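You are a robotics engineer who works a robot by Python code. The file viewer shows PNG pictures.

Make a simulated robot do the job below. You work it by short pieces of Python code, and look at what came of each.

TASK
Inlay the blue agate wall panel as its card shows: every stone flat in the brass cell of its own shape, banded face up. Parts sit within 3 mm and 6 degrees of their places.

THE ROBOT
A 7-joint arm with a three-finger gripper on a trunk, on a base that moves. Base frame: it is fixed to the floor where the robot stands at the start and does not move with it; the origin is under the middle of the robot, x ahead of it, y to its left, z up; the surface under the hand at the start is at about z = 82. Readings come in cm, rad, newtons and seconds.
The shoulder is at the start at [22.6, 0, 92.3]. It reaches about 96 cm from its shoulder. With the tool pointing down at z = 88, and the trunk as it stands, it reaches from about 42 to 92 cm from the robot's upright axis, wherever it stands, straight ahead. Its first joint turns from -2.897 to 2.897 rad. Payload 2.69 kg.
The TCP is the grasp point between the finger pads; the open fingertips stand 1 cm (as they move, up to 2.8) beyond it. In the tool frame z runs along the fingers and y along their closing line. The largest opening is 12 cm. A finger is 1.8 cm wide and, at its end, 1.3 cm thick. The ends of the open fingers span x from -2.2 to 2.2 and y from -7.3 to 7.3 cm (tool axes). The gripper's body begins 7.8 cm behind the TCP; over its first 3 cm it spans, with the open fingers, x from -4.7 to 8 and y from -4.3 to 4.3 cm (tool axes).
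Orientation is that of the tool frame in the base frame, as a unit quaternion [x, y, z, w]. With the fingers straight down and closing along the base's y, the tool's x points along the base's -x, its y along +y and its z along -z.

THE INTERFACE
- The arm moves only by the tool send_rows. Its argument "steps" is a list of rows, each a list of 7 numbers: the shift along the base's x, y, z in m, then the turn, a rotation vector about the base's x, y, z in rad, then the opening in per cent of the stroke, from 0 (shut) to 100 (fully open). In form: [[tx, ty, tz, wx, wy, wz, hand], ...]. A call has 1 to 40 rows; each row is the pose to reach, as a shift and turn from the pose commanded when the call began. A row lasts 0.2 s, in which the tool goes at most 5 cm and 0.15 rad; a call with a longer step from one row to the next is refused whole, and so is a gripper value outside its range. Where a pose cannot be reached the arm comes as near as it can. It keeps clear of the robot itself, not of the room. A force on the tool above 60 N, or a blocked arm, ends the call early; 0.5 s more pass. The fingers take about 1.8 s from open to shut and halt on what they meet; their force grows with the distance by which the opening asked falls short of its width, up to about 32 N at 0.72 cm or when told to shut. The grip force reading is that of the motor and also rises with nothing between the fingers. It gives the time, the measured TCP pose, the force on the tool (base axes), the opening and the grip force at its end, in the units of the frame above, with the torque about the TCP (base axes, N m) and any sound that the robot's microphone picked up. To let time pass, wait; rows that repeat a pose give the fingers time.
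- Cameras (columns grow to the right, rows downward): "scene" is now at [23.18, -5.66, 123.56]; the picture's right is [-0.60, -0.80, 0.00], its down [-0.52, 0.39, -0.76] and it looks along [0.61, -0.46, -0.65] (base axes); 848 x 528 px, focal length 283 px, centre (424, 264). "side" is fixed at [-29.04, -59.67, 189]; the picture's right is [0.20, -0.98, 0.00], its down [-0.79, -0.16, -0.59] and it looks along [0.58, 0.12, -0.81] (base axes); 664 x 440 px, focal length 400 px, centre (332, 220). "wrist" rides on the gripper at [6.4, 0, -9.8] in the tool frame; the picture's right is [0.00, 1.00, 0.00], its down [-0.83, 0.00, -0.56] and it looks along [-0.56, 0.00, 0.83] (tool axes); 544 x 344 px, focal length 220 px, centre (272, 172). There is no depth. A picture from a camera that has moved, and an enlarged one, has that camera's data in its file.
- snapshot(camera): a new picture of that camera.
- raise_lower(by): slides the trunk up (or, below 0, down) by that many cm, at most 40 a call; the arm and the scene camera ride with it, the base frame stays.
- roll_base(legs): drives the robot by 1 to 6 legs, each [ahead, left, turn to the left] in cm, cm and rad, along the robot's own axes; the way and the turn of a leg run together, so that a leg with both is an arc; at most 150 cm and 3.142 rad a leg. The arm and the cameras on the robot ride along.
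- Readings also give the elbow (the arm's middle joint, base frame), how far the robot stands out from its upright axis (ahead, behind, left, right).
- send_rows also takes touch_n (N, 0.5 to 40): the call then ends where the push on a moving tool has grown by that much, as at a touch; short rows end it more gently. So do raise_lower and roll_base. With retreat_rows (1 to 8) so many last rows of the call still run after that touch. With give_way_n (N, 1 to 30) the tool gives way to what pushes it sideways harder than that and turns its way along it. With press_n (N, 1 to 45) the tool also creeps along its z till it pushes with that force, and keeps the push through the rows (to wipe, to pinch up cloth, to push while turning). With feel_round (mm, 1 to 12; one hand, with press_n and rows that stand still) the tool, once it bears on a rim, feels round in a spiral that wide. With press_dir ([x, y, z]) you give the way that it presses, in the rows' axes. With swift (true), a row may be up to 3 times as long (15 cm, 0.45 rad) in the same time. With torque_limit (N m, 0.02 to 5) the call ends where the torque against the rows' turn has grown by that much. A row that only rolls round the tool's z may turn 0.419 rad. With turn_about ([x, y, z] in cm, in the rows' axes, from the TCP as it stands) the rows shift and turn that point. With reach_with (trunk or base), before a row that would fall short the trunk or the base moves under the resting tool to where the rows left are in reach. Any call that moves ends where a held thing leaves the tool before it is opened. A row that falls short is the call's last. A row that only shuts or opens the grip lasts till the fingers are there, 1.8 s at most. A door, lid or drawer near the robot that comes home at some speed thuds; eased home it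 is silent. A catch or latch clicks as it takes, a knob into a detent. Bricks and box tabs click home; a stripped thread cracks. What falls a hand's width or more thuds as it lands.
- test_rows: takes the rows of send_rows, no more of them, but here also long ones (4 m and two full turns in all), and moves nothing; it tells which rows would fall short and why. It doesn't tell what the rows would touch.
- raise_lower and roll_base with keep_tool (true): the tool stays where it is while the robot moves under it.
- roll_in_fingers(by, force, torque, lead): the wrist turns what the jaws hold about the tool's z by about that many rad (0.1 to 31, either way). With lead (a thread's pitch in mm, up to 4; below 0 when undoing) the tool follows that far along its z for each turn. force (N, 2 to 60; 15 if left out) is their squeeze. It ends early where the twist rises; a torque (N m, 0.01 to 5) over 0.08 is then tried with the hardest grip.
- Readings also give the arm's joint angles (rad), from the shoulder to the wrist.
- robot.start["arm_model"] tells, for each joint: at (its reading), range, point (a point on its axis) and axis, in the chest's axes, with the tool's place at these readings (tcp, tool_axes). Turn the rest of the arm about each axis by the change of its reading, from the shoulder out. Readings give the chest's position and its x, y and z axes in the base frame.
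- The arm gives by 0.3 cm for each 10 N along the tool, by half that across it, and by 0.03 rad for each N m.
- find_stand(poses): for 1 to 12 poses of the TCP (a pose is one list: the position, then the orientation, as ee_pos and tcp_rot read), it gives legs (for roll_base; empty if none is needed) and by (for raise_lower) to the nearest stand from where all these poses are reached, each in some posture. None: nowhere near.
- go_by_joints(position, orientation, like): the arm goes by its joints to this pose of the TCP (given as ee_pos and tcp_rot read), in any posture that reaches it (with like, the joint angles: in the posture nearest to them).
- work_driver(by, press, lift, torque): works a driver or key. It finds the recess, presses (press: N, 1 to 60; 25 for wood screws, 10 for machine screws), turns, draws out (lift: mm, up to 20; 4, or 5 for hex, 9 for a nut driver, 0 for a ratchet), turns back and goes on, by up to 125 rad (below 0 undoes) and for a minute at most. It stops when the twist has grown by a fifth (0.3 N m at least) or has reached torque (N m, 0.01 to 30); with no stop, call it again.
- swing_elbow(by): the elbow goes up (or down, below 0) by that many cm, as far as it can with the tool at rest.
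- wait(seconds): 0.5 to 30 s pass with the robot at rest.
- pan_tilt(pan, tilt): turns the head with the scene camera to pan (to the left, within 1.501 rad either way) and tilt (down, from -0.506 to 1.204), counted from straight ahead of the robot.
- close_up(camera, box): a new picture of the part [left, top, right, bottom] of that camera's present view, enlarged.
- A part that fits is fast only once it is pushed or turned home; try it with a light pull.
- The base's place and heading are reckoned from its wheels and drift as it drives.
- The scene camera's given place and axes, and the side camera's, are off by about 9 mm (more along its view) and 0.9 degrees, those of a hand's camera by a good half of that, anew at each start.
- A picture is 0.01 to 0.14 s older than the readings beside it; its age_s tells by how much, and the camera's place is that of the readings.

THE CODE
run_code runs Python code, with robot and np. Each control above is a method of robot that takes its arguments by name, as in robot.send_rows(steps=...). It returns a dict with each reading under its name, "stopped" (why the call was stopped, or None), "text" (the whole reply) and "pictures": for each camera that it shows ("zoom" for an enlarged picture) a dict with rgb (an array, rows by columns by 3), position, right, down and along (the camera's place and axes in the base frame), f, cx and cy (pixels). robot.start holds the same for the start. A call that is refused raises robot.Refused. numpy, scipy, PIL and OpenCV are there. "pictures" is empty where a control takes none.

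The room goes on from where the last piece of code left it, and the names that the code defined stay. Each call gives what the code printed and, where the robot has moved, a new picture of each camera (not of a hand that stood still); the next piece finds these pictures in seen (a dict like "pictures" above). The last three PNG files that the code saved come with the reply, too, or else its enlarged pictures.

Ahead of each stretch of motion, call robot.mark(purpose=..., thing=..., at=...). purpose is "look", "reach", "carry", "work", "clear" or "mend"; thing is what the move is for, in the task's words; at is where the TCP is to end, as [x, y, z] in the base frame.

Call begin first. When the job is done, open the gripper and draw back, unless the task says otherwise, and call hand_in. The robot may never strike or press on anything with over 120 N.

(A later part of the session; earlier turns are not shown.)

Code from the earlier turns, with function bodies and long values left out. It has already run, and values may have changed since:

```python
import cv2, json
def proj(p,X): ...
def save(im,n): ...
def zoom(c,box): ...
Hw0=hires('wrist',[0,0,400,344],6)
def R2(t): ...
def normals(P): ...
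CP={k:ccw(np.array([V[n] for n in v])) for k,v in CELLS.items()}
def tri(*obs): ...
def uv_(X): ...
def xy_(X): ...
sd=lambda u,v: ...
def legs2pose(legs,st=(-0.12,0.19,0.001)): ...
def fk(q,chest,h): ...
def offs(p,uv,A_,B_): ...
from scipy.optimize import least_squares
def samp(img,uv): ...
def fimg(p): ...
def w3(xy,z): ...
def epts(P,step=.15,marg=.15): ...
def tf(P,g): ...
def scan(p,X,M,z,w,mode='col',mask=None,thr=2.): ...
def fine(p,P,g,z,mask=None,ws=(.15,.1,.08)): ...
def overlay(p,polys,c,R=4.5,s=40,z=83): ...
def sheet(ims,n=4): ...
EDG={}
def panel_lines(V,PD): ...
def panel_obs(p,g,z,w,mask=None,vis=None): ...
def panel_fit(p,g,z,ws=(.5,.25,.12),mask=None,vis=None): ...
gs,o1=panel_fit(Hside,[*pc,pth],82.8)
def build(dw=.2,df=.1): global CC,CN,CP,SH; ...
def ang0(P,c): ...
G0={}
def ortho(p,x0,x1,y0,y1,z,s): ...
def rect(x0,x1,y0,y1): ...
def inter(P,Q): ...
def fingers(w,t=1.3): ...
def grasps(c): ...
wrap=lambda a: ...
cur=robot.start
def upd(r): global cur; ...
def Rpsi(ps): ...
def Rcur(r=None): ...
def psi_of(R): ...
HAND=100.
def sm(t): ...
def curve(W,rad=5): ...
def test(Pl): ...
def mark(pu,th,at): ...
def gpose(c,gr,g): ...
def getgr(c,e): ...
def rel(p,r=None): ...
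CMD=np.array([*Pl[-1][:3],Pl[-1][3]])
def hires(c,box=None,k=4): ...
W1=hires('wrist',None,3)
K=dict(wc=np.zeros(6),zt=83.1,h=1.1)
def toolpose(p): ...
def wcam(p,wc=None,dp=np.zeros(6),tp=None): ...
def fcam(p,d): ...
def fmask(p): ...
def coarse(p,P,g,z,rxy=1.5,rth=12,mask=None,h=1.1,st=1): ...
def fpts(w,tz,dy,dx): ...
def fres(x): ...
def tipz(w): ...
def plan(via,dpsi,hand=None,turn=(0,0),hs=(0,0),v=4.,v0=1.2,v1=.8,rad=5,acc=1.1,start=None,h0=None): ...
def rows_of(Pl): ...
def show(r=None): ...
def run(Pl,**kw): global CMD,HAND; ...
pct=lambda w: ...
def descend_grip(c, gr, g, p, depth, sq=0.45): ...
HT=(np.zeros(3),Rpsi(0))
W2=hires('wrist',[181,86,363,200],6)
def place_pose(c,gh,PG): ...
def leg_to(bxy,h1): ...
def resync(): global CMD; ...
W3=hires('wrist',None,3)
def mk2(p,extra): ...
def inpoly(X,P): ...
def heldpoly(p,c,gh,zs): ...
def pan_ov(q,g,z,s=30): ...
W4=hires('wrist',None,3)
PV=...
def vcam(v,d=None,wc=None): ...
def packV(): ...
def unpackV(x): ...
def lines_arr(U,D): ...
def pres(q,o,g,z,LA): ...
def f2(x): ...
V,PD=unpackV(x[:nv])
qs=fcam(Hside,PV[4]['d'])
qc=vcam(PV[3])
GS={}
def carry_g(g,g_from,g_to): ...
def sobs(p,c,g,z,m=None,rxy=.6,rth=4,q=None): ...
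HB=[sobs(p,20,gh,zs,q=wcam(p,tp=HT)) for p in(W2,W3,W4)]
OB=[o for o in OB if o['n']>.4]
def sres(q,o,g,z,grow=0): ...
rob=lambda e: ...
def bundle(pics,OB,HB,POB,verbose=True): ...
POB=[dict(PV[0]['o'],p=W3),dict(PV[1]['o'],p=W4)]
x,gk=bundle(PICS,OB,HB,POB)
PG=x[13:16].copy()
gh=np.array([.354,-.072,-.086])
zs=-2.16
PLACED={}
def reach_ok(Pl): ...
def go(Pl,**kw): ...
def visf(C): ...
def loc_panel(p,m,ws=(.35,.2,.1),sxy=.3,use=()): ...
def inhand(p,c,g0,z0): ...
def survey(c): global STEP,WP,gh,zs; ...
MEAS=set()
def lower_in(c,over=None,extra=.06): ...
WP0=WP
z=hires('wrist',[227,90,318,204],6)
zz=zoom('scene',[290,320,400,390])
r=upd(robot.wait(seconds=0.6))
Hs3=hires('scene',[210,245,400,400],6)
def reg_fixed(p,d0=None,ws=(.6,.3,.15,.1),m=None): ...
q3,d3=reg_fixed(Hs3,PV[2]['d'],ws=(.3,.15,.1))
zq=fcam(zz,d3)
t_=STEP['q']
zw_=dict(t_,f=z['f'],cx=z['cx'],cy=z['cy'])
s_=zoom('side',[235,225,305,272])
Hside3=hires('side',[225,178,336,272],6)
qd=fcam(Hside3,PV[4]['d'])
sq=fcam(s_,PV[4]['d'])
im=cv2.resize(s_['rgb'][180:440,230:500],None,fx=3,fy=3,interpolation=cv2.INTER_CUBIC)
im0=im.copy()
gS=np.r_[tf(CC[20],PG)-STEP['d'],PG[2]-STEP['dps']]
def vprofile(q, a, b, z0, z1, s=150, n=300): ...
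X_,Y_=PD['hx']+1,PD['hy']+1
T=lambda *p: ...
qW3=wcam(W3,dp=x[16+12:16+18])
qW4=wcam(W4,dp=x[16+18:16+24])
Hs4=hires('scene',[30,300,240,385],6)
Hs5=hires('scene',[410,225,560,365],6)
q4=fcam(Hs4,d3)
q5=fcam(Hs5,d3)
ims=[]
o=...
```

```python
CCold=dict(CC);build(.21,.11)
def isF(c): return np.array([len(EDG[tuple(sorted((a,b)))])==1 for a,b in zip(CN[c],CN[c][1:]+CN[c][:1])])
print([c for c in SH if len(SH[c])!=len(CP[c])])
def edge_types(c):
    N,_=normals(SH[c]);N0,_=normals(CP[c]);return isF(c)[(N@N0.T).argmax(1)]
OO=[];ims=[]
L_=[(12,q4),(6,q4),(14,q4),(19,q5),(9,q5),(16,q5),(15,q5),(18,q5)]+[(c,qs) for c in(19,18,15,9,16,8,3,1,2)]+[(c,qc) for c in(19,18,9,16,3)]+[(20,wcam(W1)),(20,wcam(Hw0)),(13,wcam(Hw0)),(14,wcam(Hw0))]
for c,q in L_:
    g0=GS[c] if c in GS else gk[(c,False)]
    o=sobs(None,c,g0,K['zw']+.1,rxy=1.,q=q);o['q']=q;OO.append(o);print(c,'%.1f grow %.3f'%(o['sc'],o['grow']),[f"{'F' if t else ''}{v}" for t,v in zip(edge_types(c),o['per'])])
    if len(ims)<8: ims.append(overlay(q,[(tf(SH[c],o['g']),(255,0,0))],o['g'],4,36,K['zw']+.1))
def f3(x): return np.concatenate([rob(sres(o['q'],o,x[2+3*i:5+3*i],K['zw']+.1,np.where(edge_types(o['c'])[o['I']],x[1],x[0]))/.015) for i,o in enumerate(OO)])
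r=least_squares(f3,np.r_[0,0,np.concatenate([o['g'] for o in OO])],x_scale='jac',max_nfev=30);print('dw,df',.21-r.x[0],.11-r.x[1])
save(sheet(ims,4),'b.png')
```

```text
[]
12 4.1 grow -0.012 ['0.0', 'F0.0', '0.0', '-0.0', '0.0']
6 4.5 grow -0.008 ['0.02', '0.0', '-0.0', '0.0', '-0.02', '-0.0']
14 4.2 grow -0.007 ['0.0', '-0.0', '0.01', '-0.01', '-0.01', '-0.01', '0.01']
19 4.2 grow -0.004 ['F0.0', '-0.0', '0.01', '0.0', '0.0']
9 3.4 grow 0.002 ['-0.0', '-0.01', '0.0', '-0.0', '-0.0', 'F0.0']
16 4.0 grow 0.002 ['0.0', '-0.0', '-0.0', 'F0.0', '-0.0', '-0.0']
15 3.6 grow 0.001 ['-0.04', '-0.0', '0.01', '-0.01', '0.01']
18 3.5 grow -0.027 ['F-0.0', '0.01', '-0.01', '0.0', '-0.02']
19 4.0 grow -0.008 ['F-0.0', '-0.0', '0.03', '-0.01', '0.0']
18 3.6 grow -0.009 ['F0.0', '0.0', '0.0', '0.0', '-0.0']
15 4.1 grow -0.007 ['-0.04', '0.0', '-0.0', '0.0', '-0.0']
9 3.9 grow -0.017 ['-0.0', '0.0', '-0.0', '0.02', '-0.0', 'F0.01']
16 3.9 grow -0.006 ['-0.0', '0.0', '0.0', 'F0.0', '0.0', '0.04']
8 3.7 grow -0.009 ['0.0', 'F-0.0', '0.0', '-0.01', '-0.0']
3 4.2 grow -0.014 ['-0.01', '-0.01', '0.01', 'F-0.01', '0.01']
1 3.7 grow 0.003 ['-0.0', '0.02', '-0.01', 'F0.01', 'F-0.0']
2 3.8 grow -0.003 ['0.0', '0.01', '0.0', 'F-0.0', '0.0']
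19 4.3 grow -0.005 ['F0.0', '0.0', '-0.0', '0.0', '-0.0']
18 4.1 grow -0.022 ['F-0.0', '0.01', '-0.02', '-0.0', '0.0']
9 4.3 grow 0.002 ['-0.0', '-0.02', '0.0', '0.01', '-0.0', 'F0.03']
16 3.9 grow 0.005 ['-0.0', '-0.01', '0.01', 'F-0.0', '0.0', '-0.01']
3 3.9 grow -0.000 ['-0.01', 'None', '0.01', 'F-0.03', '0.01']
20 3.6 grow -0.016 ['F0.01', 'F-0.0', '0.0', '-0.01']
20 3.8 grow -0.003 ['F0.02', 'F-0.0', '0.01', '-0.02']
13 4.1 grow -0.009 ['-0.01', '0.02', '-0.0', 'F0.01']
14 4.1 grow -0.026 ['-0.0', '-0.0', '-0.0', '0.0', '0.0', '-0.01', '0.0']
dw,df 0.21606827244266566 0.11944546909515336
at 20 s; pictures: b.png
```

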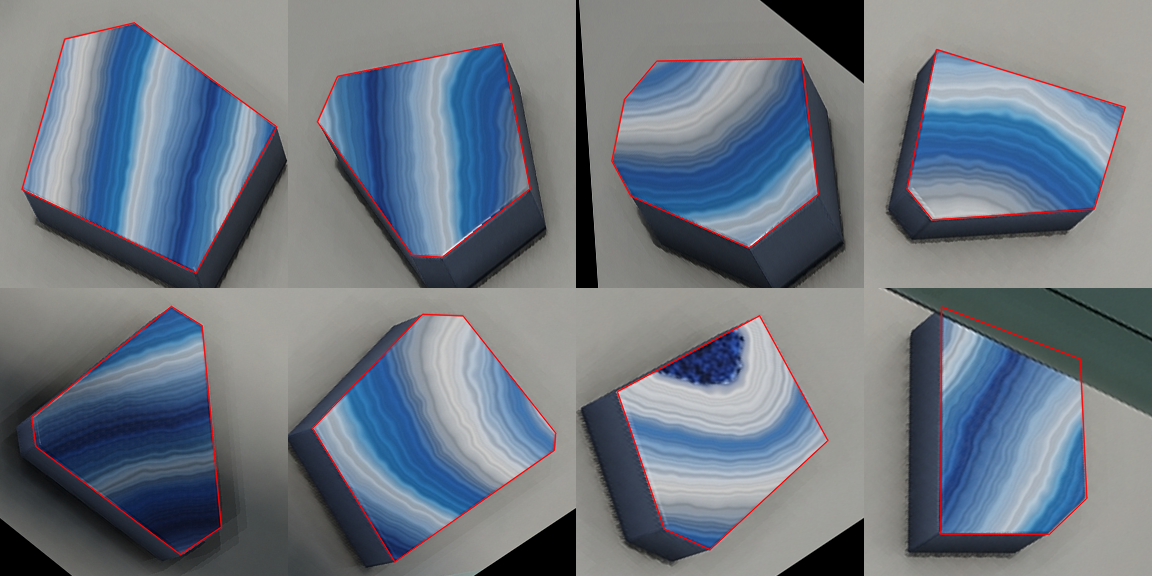

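```python
build(.216,.12)
def refresh():
    global OB,HB
    OB2=[]
    for o in OB:
        p=o['p'];m=mk2(p,[heldpoly(p,20,gh,zs)]) if o['key'][1] else fmask(p)
        n=sobs(p,o['c'],o['g'],K['zt'],m);n['key']=o['key'];OB2.append(n)
    OB=OB2
refresh();HB=[]
for p in(W2,W3,W4,WP0,WP):
    o=sobs(p,20,[.5,-.1,-.086],-2.42,q=wcam(p,tp=HT));o.update(z=-2.42,zg=85.32);HB.append(o);print(o['g'].round(3),round(o['grow'],3),o['per'])
for p in(WP0,WP):
    _,_,_,o=loc_panel(p,mk2(p,[heldpoly(p,20,gh,zs)]));POB.append(dict(o,p=p))
PICS=[Hw0,W1,W3,W4,WP0,WP]
def bundle(pics,OB,HB,POB):
    keys=list(dict.fromkeys(o['key'] for o in OB));gk={o['key']:o['g'] for o in OB};ip={id(p):i for i,p in enumerate(pics)};LA=lines_arr(V,PD)
    x0=np.r_[K['wc'],1,2.7,0,0,K['zt'],K['zw'],0,PG,1,np.zeros(6*len(pics)),np.concatenate([gk[k] for k in keys]),np.concatenate([np.r_[o['g'],o['z']] for o in HB])]
    a=17;b=a+6*len(pics);c_=b+3*len(keys)
    def f(x):
        wc=x[:6];zt,zw,gw=x[10:13];s=x[16];qs=[wcam(p,wc,x[a+6*i:a+6*i+6]) for i,p in enumerate(pics)];out=[fres(x[:10]),[gw/.006,(zt-zw-.1)/.03,(s-1)/.01]]
        def S(q,g,z): # world scaled about the object: same as moving the camera
            O=np.r_[g[:2],z];return dict(q,position=O+(q['position']-O)/s)
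        out.append((x[a:b].reshape(-1,6)/([.05]*3+[.002]*3)).ravel())
        for o in OB: k=b+3*keys.index(o['key']);out.append(.35*rob(sres(S(qs[ip[id(o['p'])]],x[k:k+3],zt),o,x[k:k+3],zt,gw)/.015))
        for o in POB: out.append(.35*rob(pres(S(qs[ip[id(o['p'])]],x[13:16],zw),o,x[13:16],zw,LA)/.012))
        for i,o in enumerate(HB):
            g=x[c_+4*i:c_+4*i+4];out.append(.35*rob(sres(S(wcam(o['p'],wc,tp=HT),g,g[3]),o,g[:3],g[3],gw)/.015));out.append([(g[3]-(zt-o['zg']))/.12])
        return np.concatenate(out)
    r=least_squares(f,x0,max_nfev=50,x_scale='jac');x=r.x;sd=np.sqrt(np.diag(np.linalg.pinv(r.jac.T@r.jac)))
    print('wc',x[:6].round(4),sd[:6].round(4));print('fing',x[6:10].round(3),'zt zw grow',x[10:13].round(3),sd[10:13].round(3),'PG',x[13:16].round(3),'s',x[16].round(4),sd[16].round(4))
    print(x[a:b].reshape(-1,6).round(3));print(x[c_:].reshape(-1,4).round(3))
    return x,{k:x[b+3*i:b+3*i+3] for i,k in enumerate(keys)}
x,gk=bundle(PICS,OB,HB,POB)
```

```text
[ 0.517 -0.076 -0.087] 0.01 [0.01, -0.01, 0.01, -0.01]
[ 0.508 -0.071 -0.086] 0.004 [0.0, -0.0, 0.0, -0.0]
[ 0.512 -0.073 -0.086] 0.004 [0.0, -0.0, 0.0, -0.0]
[ 0.513 -0.069 -0.084] 0.003 [0.0, -0.0, -0.0, -0.0]
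[ 0.526 -0.068 -0.09 ] 0.011 [0.01, -0.0, 0.0, -0.01]
panel n 405 res [0.005 0.013] dp [ 0.077  0.062  0.178 -0.     0.001  0.001] tool [ 29.35 -27.56  88.44] tilt [-0.0026  0.0017]
panel n 335 res [0.004 0.01 ] dp [-0.033  0.116  0.053 -0.001  0.001 -0.   ] tool [ 29.46 -27.65  86.58] tilt [-0.0011 -0.    ]
wc [-0.2642  0.0348  0.3925 -0.0104  0.0074 -0.001 ] [0.0298 0.0195 0.0663 0.0009 0.0009 0.0016]
fing [ 0.994  2.704  0.031 -0.004] zt zw grow [8.3047e+01 8.2957e+01 2.0000e-03] [0.078 0.077 0.004] PG [ 42.819 -27.567  -0.614] s 0.9956 0.0023
[[-0.043 -0.039 -0.027 -0.001  0.     0.   ]
 [ 0.043  0.039  0.036  0.001 -0.    -0.001]
 [-0.02  -0.071 -0.067 -0.001  0.001  0.001]
 [ 0.001  0.036 -0.072  0.003 -0.    -0.001]
 [ 0.064 -0.009  0.088 -0.001 -0.     0.   ]
 [-0.045  0.044 -0.021 -0.001  0.    -0.   ]]
[[ 0.461 -0.076 -0.088 -2.32 ]
 [ 0.477 -0.071 -0.085 -2.362]
 [ 0.478 -0.073 -0.086 -2.359]
 [ 0.482 -0.069 -0.084 -2.364]
 [ 0.468 -0.068 -0.089 -2.317]]
at 20 s; pictures: none, as the robot has not moved
```

```python
s_c=x[16];V={k:v*s_c for k,v in V.items()};PD={k:float(v*s_c) for k,v in PD.items()};build(.214,.119);GR={c:grasps(c) for c in SH};gr=getgr(20,3)
PGold=PG.copy();K.update(wc=x[:6].copy(),zt=x[10],zw=x[11]);PG=x[13:16].copy()
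for p in PICS: p.pop('fm',None)
gh=np.array([.478,-.07,-.088]);zs=-2.36
def survey(c,p=None):
    global gh,zs,WP,STEP
    WP=p=p or hires('wrist',None,3);gh,zs,oh=inhand(p,c,gh,zs)
    q,t,R,o=loc_panel(p,mk2(p,[heldpoly(p,c,gh,zs)]),use=[k for k in PLACED if k in MEAS])
    Xs=t+R@Rpsi(0).T@np.r_[gh[:2],zs];dps=wrap(PG[2]-gh[2]-psi_of(R));xy=tf(CC[c],PG)
    d=xy-(t[:2]+R2(dps)@(Xs[:2]-t[:2]));STEP=dict(d=d,dps=dps,top=Xs[2],tip=t[2]-tipz(p['w']),q=q,R=R,t=t);print('step',d.round(3),round(dps,4),'stone top %.2f'%Xs[2])
    im=p['rgb'].copy()
    for u in o['uv']: cv2.circle(im,(int(u[0]),int(u[1])),2,(255,0,0),-1)
    for u in oh['uv']: cv2.circle(im,(int(u[0]),int(u[1])),1,(0,255,0),-1)
    cv2.polylines(im,[np.round(proj(q,w3(tf(CP[c],PG),K['zw']))*16-8).astype(np.int32)],True,(255,255,0),1,cv2.LINE_AA,4)
    save(im[170:680,500:1130],'a.png')
survey(20,WP)
S=STEP;dz=S['top']-(K['zw']+.52);T_=np.array([*(CMD[:2]+S['d']),CMD[2]-dz-.08]);print(T_);mark('mend','stone for cell 20',T_)
Pl=np.array([[*(CMD[:2]+S['d']*.6),CMD[2]+.08,CMD[3]+S['dps'],HAND]]+[[*T_[:2],z,CMD[3]+S['dps'],HAND] for z in np.linspace(CMD[2]+.05,T_[2],7)])
run(Pl,touch_n=3)
survey(20)
```

```text
in hand [ 0.473 -0.069 -0.09  -2.325] was [ 0.478 -0.07  -0.088 -2.36 ] sc 3.3 [0.0, -0.0, 0.0, -0.0]
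panel n 335 res [0.004 0.01 ] dp [-0.045  0.047 -0.021 -0.002  0.    -0.   ] tool [ 29.45 -27.72  86.5 ] tilt [-0.0007 -0.0006]
step [-0.235  0.048] 0.0041 stone top 84.18
[ 29.20498488 -27.76183041  85.6913627 ]
t 22.2 pos [29.14, -27.77, 86.09] psi -0.528 dev [0. 0. 0.] 0.000 tilt [-0.001  0.002] F [-0.2, -0.1, -0.6] w 3.97 gf 18.8 q7 -1.501 elb [10.88, -58.79, 107.79] trunk 9.8 stop stopped in row 8: the force on the tool changed by as much as was asked; the commanded pose now lies on the row's line, as far along as the tool got
{'stopped in row 8': "the force on the tool changed by as much as was asked; the commanded pose now lies on the row's line, as far along as the tool got"}
in hand [ 0.467 -0.068 -0.089 -2.314] was [ 0.473 -0.069 -0.09  -2.325] sc 3.2 [0.0, -0.0, 0.0, -0.01]
panel n 297 res [0.003 0.008] dp [ 0.044  0.074 -0.037 -0.002 -0.     0.   ] tool [ 29.21 -27.65  86.02] tilt [-0.001  -0.0008]
step [ 0.012 -0.022] 0.004 stone top 83.70
at 22 s; pictures: scene, wrist, side, a.png
```

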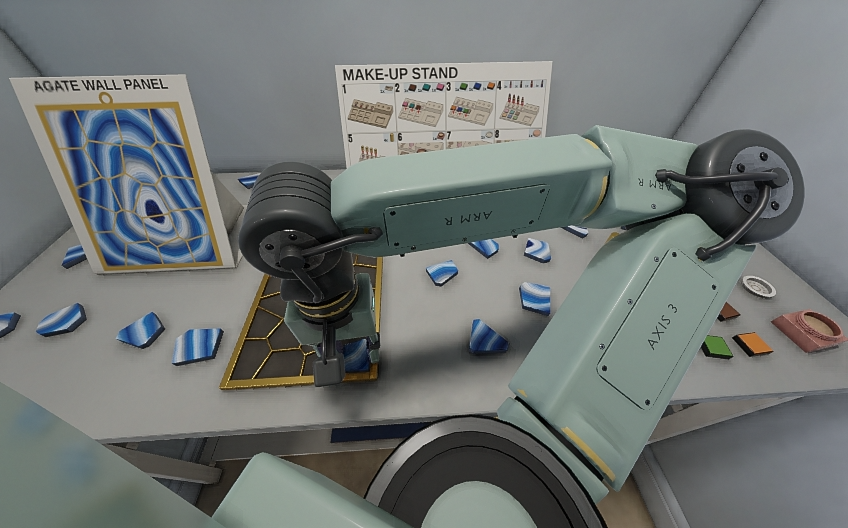

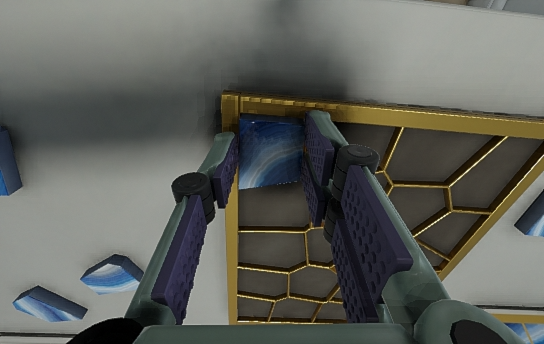

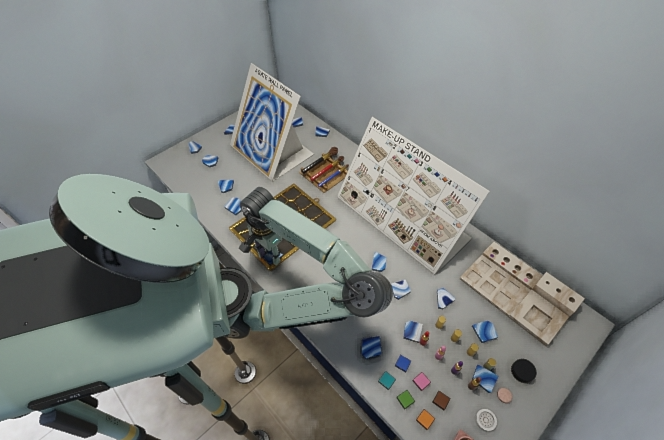

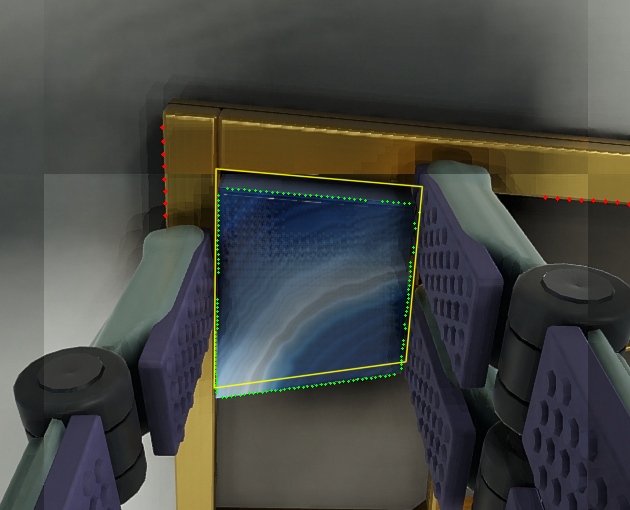

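```python
GW={}
for c in SH:
    if c in GS: GW[c]=carry_g(GS[c],np.array([42.9209,-27.5006,-0.6146]),PG)
    elif (c,False) in gk: GW[c]=gk[(c,False)].copy()
    else: GW[c]=carry_g(G0[c],gs,PG) if c!=7 else G0[7]+[-1.2,.7,0]
SHO=lambda r=None:np.array((r or cur)['chest position'][:2])+10*np.array([np.cos((r or cur)['robot x, y, heading'][2]),np.sin((r or cur)['robot x, y, heading'][2])])
def azf(xy,side=1,sho=None):
    d=np.array(xy[:2])-(SHO() if sho is None else sho);return np.arctan2(d[1],d[0])+side*np.arccos(min(1,np.hypot(np.linalg.norm(d),12)/72.4))*.97
def q7of(xy,ps,side=1): return wrap(azf(xy,side)-ps-np.pi+.07)
OPT={}
for c in (19,18,15,11,9,16,8,1,3,2,12,6,14):
    OPT[c]=[]
    for g in GR[c]:
        a,pa=gpose(c,g,GW[c]);b,pb=tf(g['o']+CC[c],PG),wrap(PG[2]+g['ph']);qa,qb=q7of(a,pa),q7of(b,pb)
        if max(abs(qa),abs(qb))>2.75 or g['cost']>1.2: continue
        if c==1 and abs(wrap(pa+1.64))>.3: continue
        if c==2 and abs(wrap(pa-2.73))>.3: continue
        OPT[c].append((g,azf(a)-qa,azf(b)-qb,qa,qb,pa,pb))
    print(c,round(np.linalg.norm(GW[c][:2]-SHO()),1),round(np.linalg.norm(tf(CC[c],PG)-SHO()),1),[(o[0]['e'],round(o[3],1),round(o[4],1)) for o in OPT[c]])
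rng=np.random.default_rng(0)
def cost(order,ch):
    pl={20};last=azf(CMD)-cur['joint angles'][6];J=0
    for i,c in enumerate(order):
        g,a,b,*_=OPT[c][ch[c]];J+=g['cost']*1.3+1.2*any(k in pl for k in g['cov'])+.6*max(0,abs(a-last)-.7)+.6*max(0,abs(b-a)-.7);last=b;pl.add(c)
        if c in(3,2,14) and i<10: J+=5
    return J+3*(order[-1]!=14)
best=None
if all(OPT.values()):
  for rep in range(6):
    order=list(OPT);ch={c:0 for c in OPT};J=cost(order,ch)
    for it in range(20000):
        o2,c2=order[:],dict(ch)
        if rng.random()<.6: o2.insert(rng.integers(13),o2.pop(rng.integers(13)))
        if rng.random()<.6: k=order[rng.integers(13)];c2[k]=rng.integers(len(OPT[k]))
        J2=cost(o2,c2)
        if J2<J-(1.0*(1-it/20000)+.02)*np.log(rng.random()): order,ch,J=o2,c2,J2
    if best is None or J<best[0]: best=(J,order,ch)
  J,order,ch=best;pl={20};print(J)
  for c in order:
    g,a,b,qa,qb,pa,pb=OPT[c][ch[c]];print(c,'e',g['e'],'cost %.1f w %.1f q7 %.1f %.1f psi %.2f %.2f'%(g['cost'],g['w'],qa,qb,pa,pb),'over',[k for k in g['cov'] if k in pl]);pl.add(c)
```

```text
19 36.1 25.8 [(1, np.float64(-2.6), np.float64(1.8))]
18 44.5 30.0 [(3, np.float64(-0.0), np.float64(0.4)), (4, np.float64(-1.2), np.float64(-0.8))]
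15 46.6 30.1 [(2, np.float64(-0.7), np.float64(1.7)), (4, np.float64(2.6), np.float64(-1.3)), (3, np.float64(-2.3), np.float64(0.1))]
11 58.1 34.2 [(5, np.float64(2.4), np.float64(-0.9)), (3, np.float64(-1.5), np.float64(1.4))]
9 23.5 40.3 [(2, np.float64(-2.0), np.float64(1.6)), (4, np.float64(2.5), np.float64(-0.2)), (0, np.float64(0.2), np.float64(-2.5))]
16 34.8 28.1 [(0, np.float64(-0.8), np.float64(-1.6)), (3, np.float64(2.5), np.float64(1.6)), (4, np.float64(0.9), np.float64(-0.0))]
8 36.2 37.9 [(2, np.float64(2.5), np.float64(0.0)), (1, np.float64(-2.4), np.float64(1.4)), (4, np.float64(0.6), np.float64(-1.9))]
1 47.4 49.3 []
3 67.2 44.2 [(4, np.float64(0.1), np.float64(-1.8)), (3, np.float64(1.6), np.float64(-0.3))]
2 65.8 46.8 [(2, np.float64(-0.7), np.float64(1.4))]
12 43.9 33.0 [(2, np.float64(0.4), np.float64(0.0)), (4, np.float64(-1.5), np.float64(-1.9)), (1, np.float64(1.8), np.float64(1.5))]
6 53.9 43.0 [(3, np.float64(-0.6), np.float64(0.1)), (5, np.float64(-2.6), np.float64(-1.9)), (2, np.float64(1.0), np.float64(1.7))]
14 67.8 33.9 [(2, np.float64(-0.7), np.float64(1.9)), (0, np.float64(1.8), np.float64(-1.9))]
at 22 s; pictures: none, as the robot has not moved
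```

```python
g=getgr(1,2);a,pa=gpose(1,g,GW[1]);b,pb=tf(g['o']+CC[1],PG),wrap(PG[2]+g['ph']);qa,qb=q7of(a,pa),q7of(b,pb);OPT[1]=[(g,azf(a)-qa,azf(b)-qb,qa,qb,pa,pb)]
best=None
for rep in range(6):
    order=list(OPT);ch={c:0 for c in OPT};J=cost(order,ch)
    for it in range(20000):
        o2,c2=order[:],dict(ch)
        if rng.random()<.6: o2.insert(rng.integers(13),o2.pop(rng.integers(13)))
        if rng.random()<.6: k=order[rng.integers(13)];c2[k]=rng.integers(len(OPT[k]))
        J2=cost(o2,c2)
        if J2<J-(1.0*(1-it/20000)+.02)*np.log(rng.random()): order,ch,J=o2,c2,J2
    if best is None or J<best[0]: best=(J,order,ch)
J,order,ch=best;pl={20};print(J)
for c in order:
    g,a,b,qa,qb,pa,pb=OPT[c][ch[c]];print(c,'e',g['e'],'cost %.1f w %.1f q7 %.1f %.1f psi %.2f %.2f'%(g['cost'],g['w'],qa,qb,pa,pb),'over',[k for k in g['cov'] if k in pl]);pl.add(c)
```

```text
21.187162865431112
6 e 3 cost 0.0 w 5.5 q7 -0.6 0.1 psi -1.37 -2.37 over []
11 e 3 cost 0.1 w 5.6 q7 -1.5 1.4 psi -2.23 2.76 over []
15 e 2 cost 0.4 w 4.9 q7 -0.7 1.7 psi -2.64 2.65 over []
18 e 3 cost 0.1 w 4.0 q7 -0.0 0.4 psi -3.10 -2.13 over []
9 e 2 cost 0.0 w 5.6 q7 -2.0 1.6 psi -0.90 2.61 over []
12 e 2 cost 0.5 w 5.3 q7 0.4 0.0 psi -2.20 -2.31 over []
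8 e 1 cost 0.2 w 5.0 q7 -2.4 1.4 psi -1.21 2.53 over []
1 e 2 cost 0.1 w 4.4 q7 2.6 1.3 psi -0.03 2.60 over []
16 e 0 cost 0.2 w 5.5 q7 -0.8 -1.6 psi -2.47 -0.50 over [15]
19 e 1 cost 0.1 w 5.3 q7 -2.6 1.8 psi -0.20 2.62 over [16, 18, 20]
2 e 2 cost 0.3 w 5.3 q7 -0.7 1.4 psi 2.71 2.47 over [1]
3 e 4 cost 0.0 w 5.0 q7 0.1 -1.8 psi 2.05 -0.67 over [2]
14 e 2 cost 0.2 w 5.2 q7 -0.7 1.9 psi -1.54 2.47 over [11, 15]
at 22 s; pictures: none, as the robot has not moved
```

```python
ORDER=[(c,OPT[c][ch[c]][0]) for c in order];GRP=dict(ORDER);SIDE=1
def dpsi_to(xy,ps):
    qb=q7of(xy,ps,SIDE);e=np.array(cur['elbow'][:2]);qa=cur['joint angles'][6]
    az0=CMD[3]+qa+np.pi-.07;est=wrap(azf(xy,SIDE)-az0)-(qb-qa);d=wrap(ps-CMD[3])
    return d+2*np.pi*np.round((est-d)/(2*np.pi))
def release_reach(cn,zc=90.5,zh=89.6,via=(),gap=1.6,xy=None):
    global gr,c
    w0=cur['grip_width'];g=GRP[cn];p,ps=gpose(cn,g,GW[cn]);p=p if xy is None else xy
    st=CMD.copy();h0=pct(w0+.6)
    P1=plan([[*st[:2],zc],*via,[*p,max(zc,zh+1)],[*p,zh]],dpsi_to(p,ps),hand=pct(g['w']+gap),turn=(2.5,.5),hs=(2,2),v0=.5,h0=h0,rad=4)
    reach_ok(P1);mark('clear',f'stone for cell {c}',[*st[:2],zc])
    run(np.array([np.r_[st,h0]]));PLACED[c]=np.r_[tf(CC[c],PG),PG[2]]
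    c=cn;gr=g;mark('reach',f'stone for cell {c}',[*p,zh]);run(P1)
def look_stone(rxy=1.2,rth=6):
    global WS,GO,TO
    WS=p=hires('wrist',[181,0,363,229],3);q=wcam(p);m=fmask(p);o=sobs(p,c,GW[c],K['zt'],m,rxy,rth)
    r=least_squares(lambda a:np.r_[.35*rob(sres(q,o,a[:3],a[3])/.015),(a[3]-K['zt'])/.05],np.r_[o['g'],K['zt']]);GO=r.x
    print('stone',c,GO.round(3),'map',GW[c].round(2),'sc %.1f'%o['sc'],o['per'])
    xy,ps=gpose(c,gr,GO[:3]);F=[(tf(f,[*xy,ps]),(0,255,0)) for f in fingers(cur['grip_width'])]
    return overlay(q,[(tf(SH[c],GO[:3]),(255,0,0))]+F,GO,5.5,32,GO[3])
def scene_panel():
    global SQ,SP,DS
    p0=robot.snapshot(camera='scene')['pictures']['scene'];u=proj(fcam(p0,DS),w3(tf(rect(-14.5,14.5,-11.5,11.5),PG),83))
    SP=hires('scene',[*(u.min(0)-3),*(u.max(0)+4)],5);SQ,d=reg_fixed(SP,DS,ws=(.3,.15,.1));return SQ
def check(cs,q=None,z=None):
    q=q or scene_panel();z=K['zw']+.52;ims=[]
    for k in cs:
        g0=np.r_[tf(CC[k],PG),PG[2]];o=sobs(None,k,g0,z,rxy=.45,rth=4,q=q);g=o['g']
        print('placed',k,'off',((g[:2]-g0[:2])@R2(PG[2])).round(2),'deg %.1f'%np.degrees(wrap(g[2]-g0[2])),'sc %.1f grow %.3f'%(o['sc'],o['grow']),o['per'])
        if o['sc']>2.8 and np.linalg.norm(g[:2]-g0[:2])<.2: PLACED[k]=g
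        ims.append(overlay(q,[(tf(SH[k],g0),(255,0,0))],g0,4.4,40,z))
    return ims
DS=d3.copy();c=20
release_reach(6)
im=look_stone();save(np.hstack([im]+check([20])),'a.png')
```

```text
t 22.9 pos [29.14, -27.77, 86.09] psi -0.528 dev [0. 0. 0.] 0.000 tilt [-0.001  0.002] F [0.0, -0.6, 0.4] w 4.56 gf 0.1 q7 -1.501 elb [10.88, -58.79, 107.79] trunk 9.8 stop None
{'mean force': [-0.16, -0.1, -0.17]}
t 26.1 pos [55.26, -3.04, 89.47] psi -1.368 dev [ 0.38  0.12 -0.13] 0.001 tilt [0.003 0.003] F [-0.2, 0.0, 0.0] w 7.04 gf 0.0 q7 -0.593 elb [38.65, -35.24, 107.45] trunk 9.8 stop None
stone 6 [55.189 -3.3    0.377 83.015] map [55.22 -2.89  0.38] sc 3.5 [0.01, -0.0, -0.01, 0.0, -0.01, -0.0]
reg [-0.102  0.307  0.169 -0.002 -0.    -0.002] 634 [0.004 0.01 ]
placed 20 off [0.07 0.14] deg 0.2 sc 2.1 grow 0.005 [0.0, None, -0.0, -0.0]
at 26 s; pictures: scene, wrist, side, a.png
```

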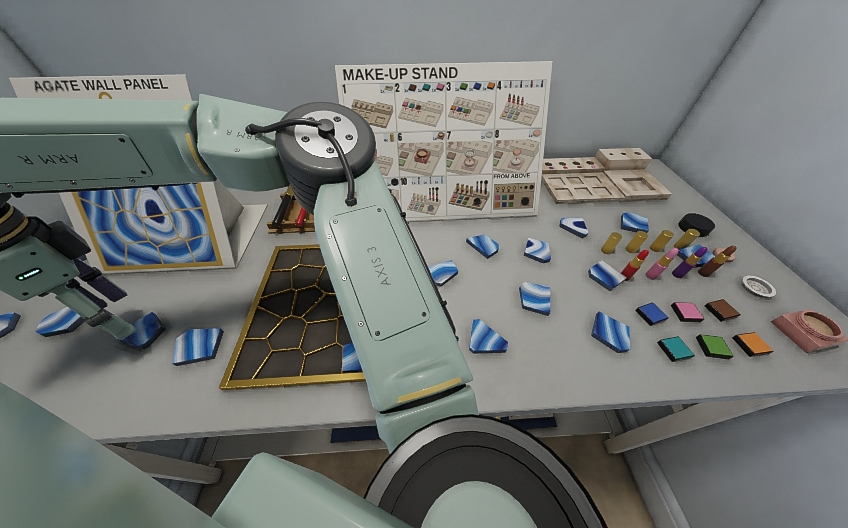

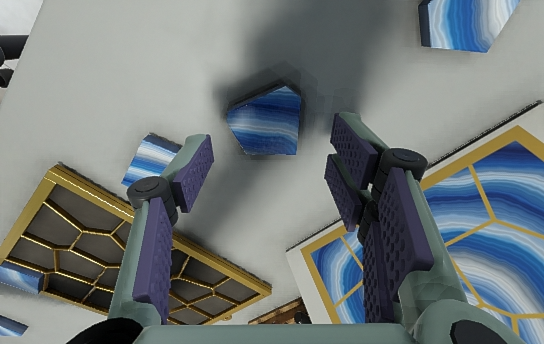

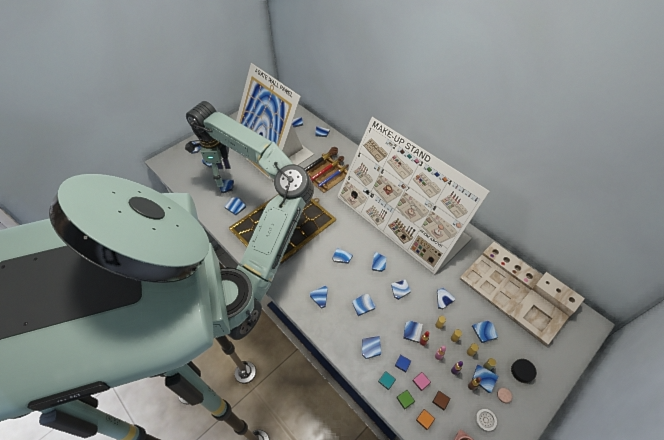

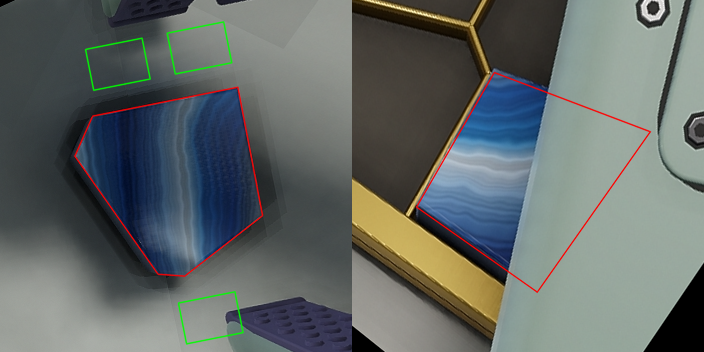

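```python
def is_over(): return any(k in PLACED for k in gr['cov'])
def grip(depth=None,sq=.45):
    global gh,zs
    depth=depth or(.3 if is_over() else .43)
    t,R=toolpose(WS);xy,ps=gpose(c,gr,GO[:3]);d=xy-t[:2];dps=wrap(ps-psi_of(R))
    z=CMD[2]+(GO[3]-depth+tipz(gr['w'])-t[2]);T=np.array([*(CMD[:2]+d),z]);mark('reach',f'stone for cell {c}',T)
    Pl=plan([T+[0,0,1.8],T],dps,turn=(0,1.6),v=1.6,v0=.8,v1=.3,rad=1.5,acc=.5)
    Pl=np.vstack([Pl,np.r_[Pl[-1,:4],pct(gr['w']-sq)]]);go(Pl)
    gh=np.r_[-R2(-gr['ph'])@gr['o'],-gr['ph']];zs=-(tipz(gr['w'])-depth)
    if abs(cur['grip_width']-gr['w'])>.25 or cur['grasp_force']<8: raise RuntimeError('grip %.2f vs %.2f'%(cur['grip_width'],gr['w']))
def carry(zc=90.,zh=88.5,via=(),v0=.5,turn=(2.5,1)):
    xy,ps=place_pose(c,gh,PG);mark('carry',f'stone for cell {c}',[*xy,zh])
    go(plan([[*CMD[:2],zc],*via,[*xy,max(zh+1.2,min(zc,91))],[*xy,zh]],dpsi_to(xy,ps),turn=turn,v0=v0,v1=.6,rad=4))
    if cur['grasp_force']<8: raise RuntimeError('lost')
    survey(c)
grip();carry()
```

```text
t 28.4 pos [54.54, -3.5, 85.32] psi -1.375 dev [ 0.15  0.13 -0.08] -0.000 tilt [0.004 0.002] F [0.2, 0.7, -0.1] w 5.45 gf 15.3 q7 -0.55 elb [38.82, -35.79, 105.98] trunk 9.8 stop None
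t 31.3 pos [49.11, -28.17, 88.4] psi -2.360 dev [ 0.17 -0.13 -0.1 ] 0.005 tilt [ 0.003 -0.003] F [-0.2, 0.8, -1.6] w 5.45 gf 15.4 q7 0.117 elb [24.29, -54.43, 107.51] trunk 9.8 stop None
in hand [-0.161  0.382  1.737 -2.331] was [-0.2    0.389  1.752 -2.288] sc 3.4 [0.01, 0.0, -0.01, 0.0, 0.0, -0.01]
panel n 503 res [0.007 0.014] dp [ 0.113  0.242 -0.007  0.     0.002  0.001] tool [ 49.25 -28.04  88.4 ] tilt [ 0.0008 -0.0013]
step [-0.28   0.024] 0.0104 stone top 86.07
at 31 s; pictures: scene, wrist, side, a.png
```

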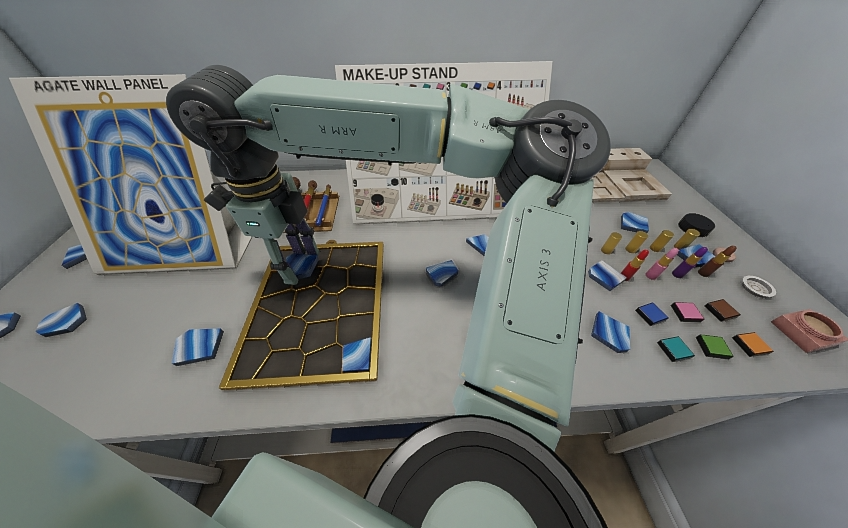

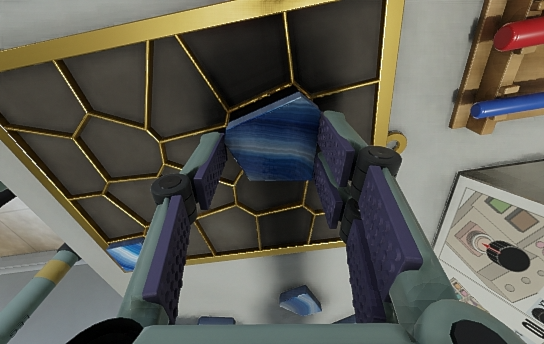

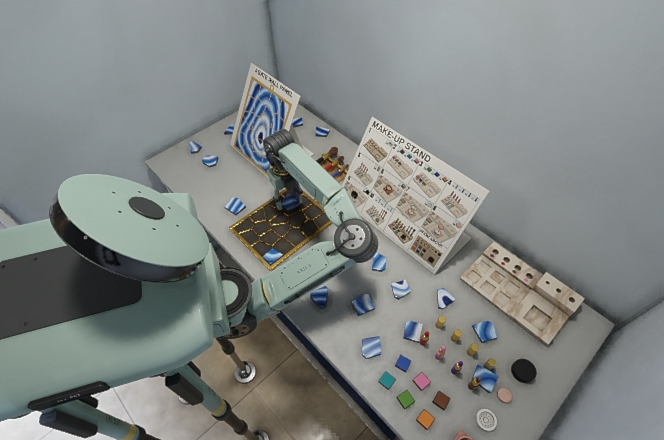

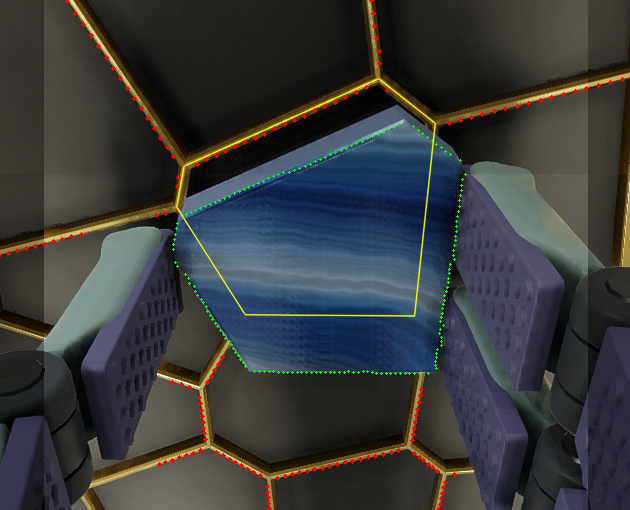

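```python
ims=check([20])
def lower_in(touch=3):
    S=STEP;over=is_over()
    dz=min(S['top']-(K['zw']+.58),S['tip']-(K['zw']+(.66 if over else .02)))
    T=np.array([*(CMD[:2]+S['d']),CMD[2]-dz]);mark('carry',f'stone for cell {c}',T)
    ent=CMD[2]-(S['top']-1.22-K['zw']);z1=max(ent+.2,T[2]+.3)
    P1=plan([[*T[:2],min(CMD[2]-.3,z1+.6)],[*T[:2],z1]],S['dps'],turn=(0,.5),v=.5,v0=.4,v1=.25,rad=.6,acc=.15)
    zz=np.linspace(z1,T[2],max(2,int(np.ceil((z1-T[2])/.15)))+1)[1:]
    Pl=np.vstack([P1]+[np.r_[T[:2],z,P1[-1,3:]] for z in zz]);print('over',over,'entry %.2f end %.2f'%(ent,T[2]))
    r=run(Pl,touch_n=touch)
    if r['stopped']: CMD[:2]=T[:2];CMD[3]=wrap(P1[-1,3])
    return r
def show(r=None):
    r=r or cur;R=Rcur(r)
    print('t',r['clock'],'pos',r['ee_pos'],'psi %.3f'%psi_of(R),'tilt',R[:2,2].round(3),'F',r['force'],'w',r['grip_width'],'gf',r['grasp_force'],'q7',r['joint angles'][6],'elb',r['elbow'],'trunk',r['trunk travel left (down, up)'][1],(r['stopped'] or '')[:70])
    ex=[k for k in r if k not in robot.start and not k.startswith(('joints allow','stopped in','mean f'))]
    if ex: print({k:r[k] for k in ex})
lower_in();survey(c);save(ims[0],'b.png')
```

```text
reg [-0.084  0.302  0.184 -0.001  0.    -0.002] 833 [0.005 0.01 ]
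placed 20 off [0.09 0.04] deg 0.3 sc 4.4 grow 0.015 [0.0, 0.0, -0.0, 0.0]
over False entry 86.61 end 85.97
t 33.9 pos [48.7, -28.05, 86.17] psi -2.353 tilt [ 0.003 -0.001] F [0.8, -0.9, -0.3] w 5.45 gf 15.7 q7 0.127 elb [24.48, -54.64, 106.56] trunk 9.8 stopped in row 10: the force on the tool changed by as much as was ask
in hand [-0.182  0.372  1.748 -2.311] was [-0.161  0.382  1.737 -2.331] sc 3.5 [-0.0, 0.0, -0.0, 0.01, -0.0, -0.0]
panel n 435 res [0.006 0.014] dp [ 0.155  0.161 -0.108 -0.001  0.001  0.001] tool [ 48.93 -27.96  86.1 ] tilt [ 0.0014 -0.0023]
step [ 0.033 -0.073] -0.0098 stone top 83.79
at 34 s; pictures: scene, wrist, side, a.png, b.png
```

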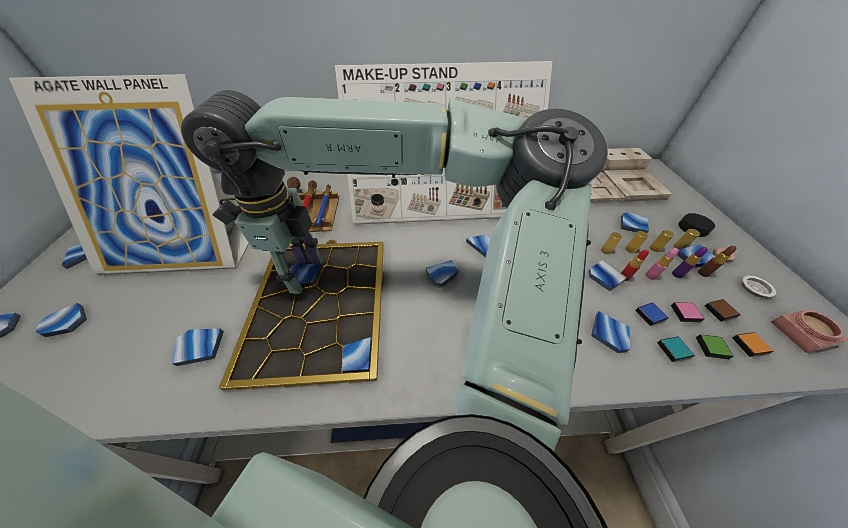

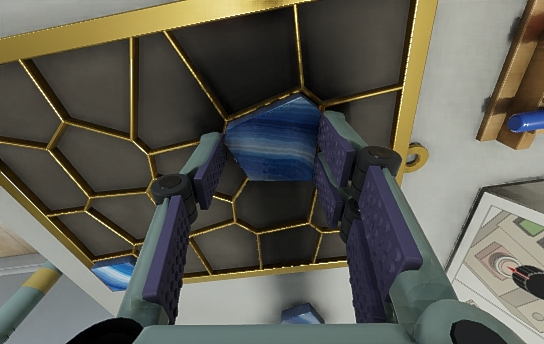

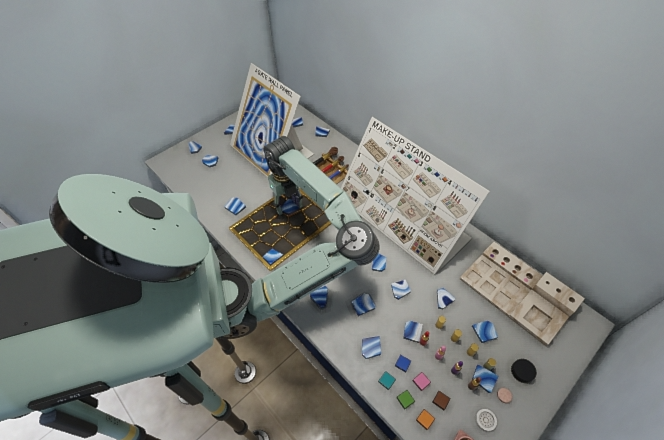

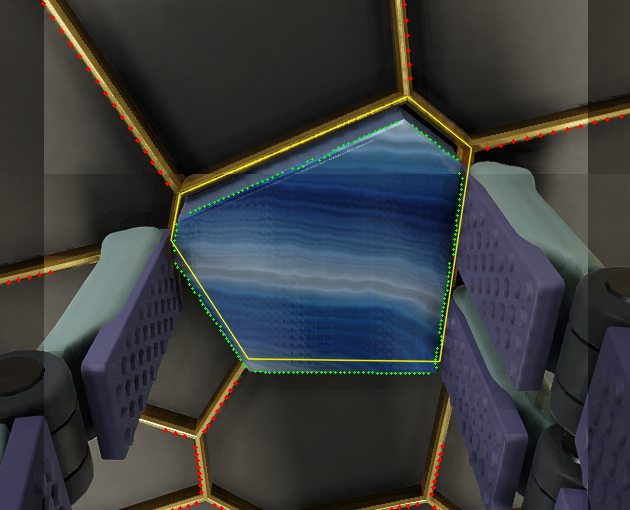

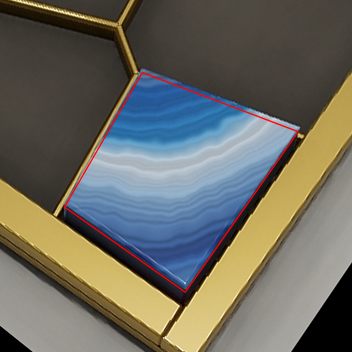

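```python
K['top']=.6
def check(cs,q=None,z=None):
    q=q or scene_panel();z=K['zw']+K['top'];ims=[]
    for k in cs:
        g0=np.r_[tf(CC[k],PG),PG[2]];o=sobs(None,k,g0,z,rxy=.45,rth=4,q=q);g=o['g']
        print('placed',k,'off',((g[:2]-g0[:2])@R2(PG[2])).round(2),'deg %.1f'%np.degrees(wrap(g[2]-g0[2])),'sc %.1f grow %.3f'%(o['sc'],o['grow']),o['per'])
        if o['sc']>2.8 and np.linalg.norm(g[:2]-g0[:2])<.2: PLACED[k]=g
        ims.append(overlay(q,[(tf(SH[k],g0),(255,0,0))],g0,4.4,40,z))
    return ims
release_reach(11,zc=91.5)
im=look_stone();save(np.hstack([im]+check([6,20])),'a.png')
```

```text
t 34.5 pos [48.68, -28.04, 86.14] psi -2.353 tilt [ 0.003 -0.001] F [0.1, 0.0, -0.3] w 5.99 gf 0.1 q7 0.131 elb [24.48, -54.64, 106.56] trunk 9.8 
t 38.8 pos [25.41, -80.46, 89.48] psi -2.223 tilt [0.004 0.004] F [0.2, 0.2, 0.0] w 7.21 gf 0.1 q7 -1.473 elb [-2.6, -59.21, 104.23] trunk 9.8 
stone 11 [ 26.081 -80.332   0.684  83.047] map [ 25.81 -80.59   0.68] sc 3.7 [-0.01, -0.0, 0.02, 0.0, -0.0, 0.0]
reg [-0.115  0.293  0.174 -0.001 -0.    -0.002] 889 [0.005 0.01 ]
placed 6 off [-0.09  0.02] deg 0.9 sc 4.2 grow 0.011 [0.01, -0.0, -0.0, 0.0, -0.0, -0.0]
placed 20 off [0.05 0.02] deg 0.3 sc 4.4 grow 0.012 [0.0, 0.0, -0.0, 0.0]
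at 39 s; pictures: scene, wrist, side, a.png
```

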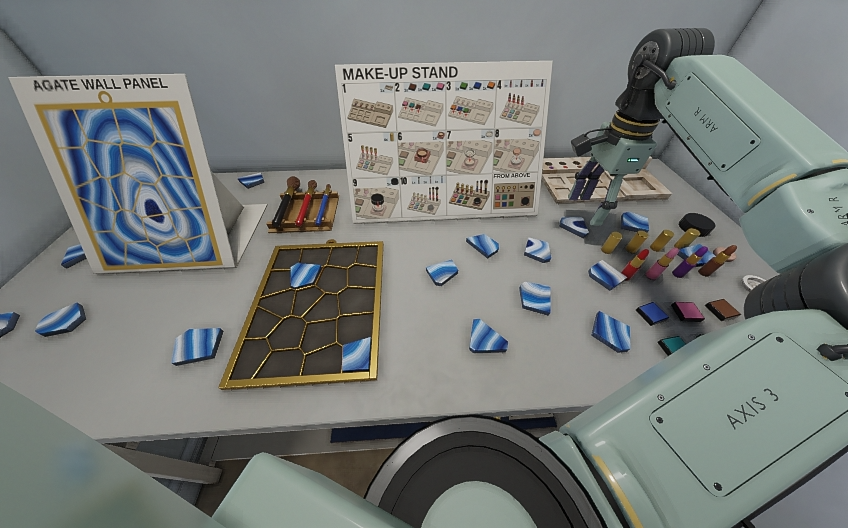

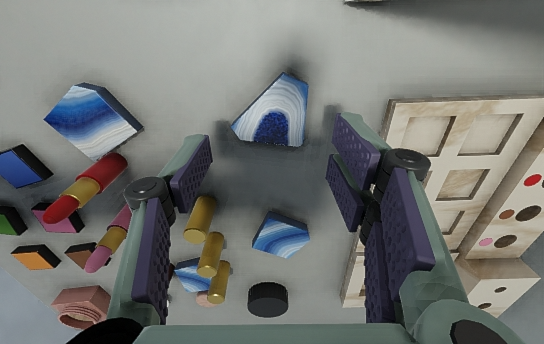

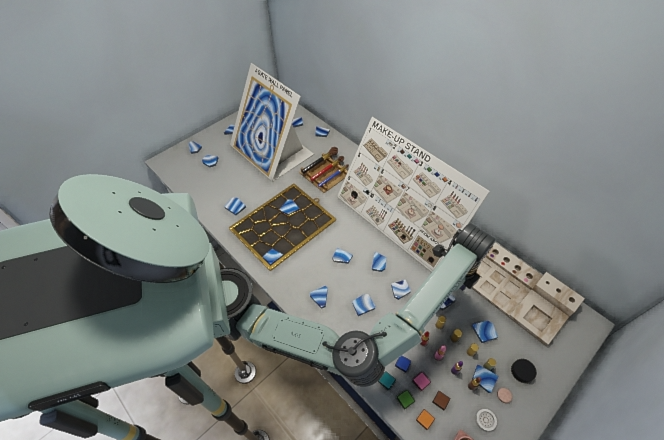

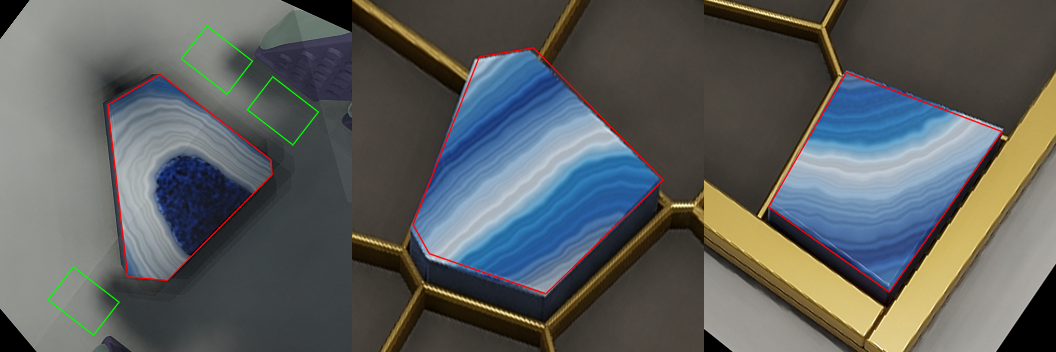

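```python
WL=hires('wrist',[0,60,363,344],3)
grip(depth=.32);carry(zc=91.5)
```

```text
t 41.2 pos [25.52, -79.75, 85.45] psi -2.223 tilt [0.004 0.004] F [0.2, -0.3, -0.6] w 5.49 gf 10.6 q7 -1.433 elb [-3.63, -59.57, 102.26] trunk 9.8 
t 45.5 pos [40.76, -27.14, 88.59] psi 2.759 tilt [ 0.001 -0.004] F [0.0, 0.3, -1.2] w 5.49 gf 10.2 q7 1.424 elb [20.02, -56.37, 107.4] trunk 9.8 
in hand [ 0.266  0.457  2.96  -2.369] was [-0.1    0.603  2.913 -2.383] sc 3.8 [0.01, -0.0, 0.01, 0.01, -0.01, 0.0]
panel n 432 res [0.007 0.023] dp [ 0.158  0.13  -0.095 -0.004  0.003  0.001] tool [ 40.84 -27.07  88.42] tilt [-0.0012 -0.0078]
step [ 0.156 -0.392] -0.0495 stone top 86.05
at 45 s; pictures: scene, wrist, side, a.png
```

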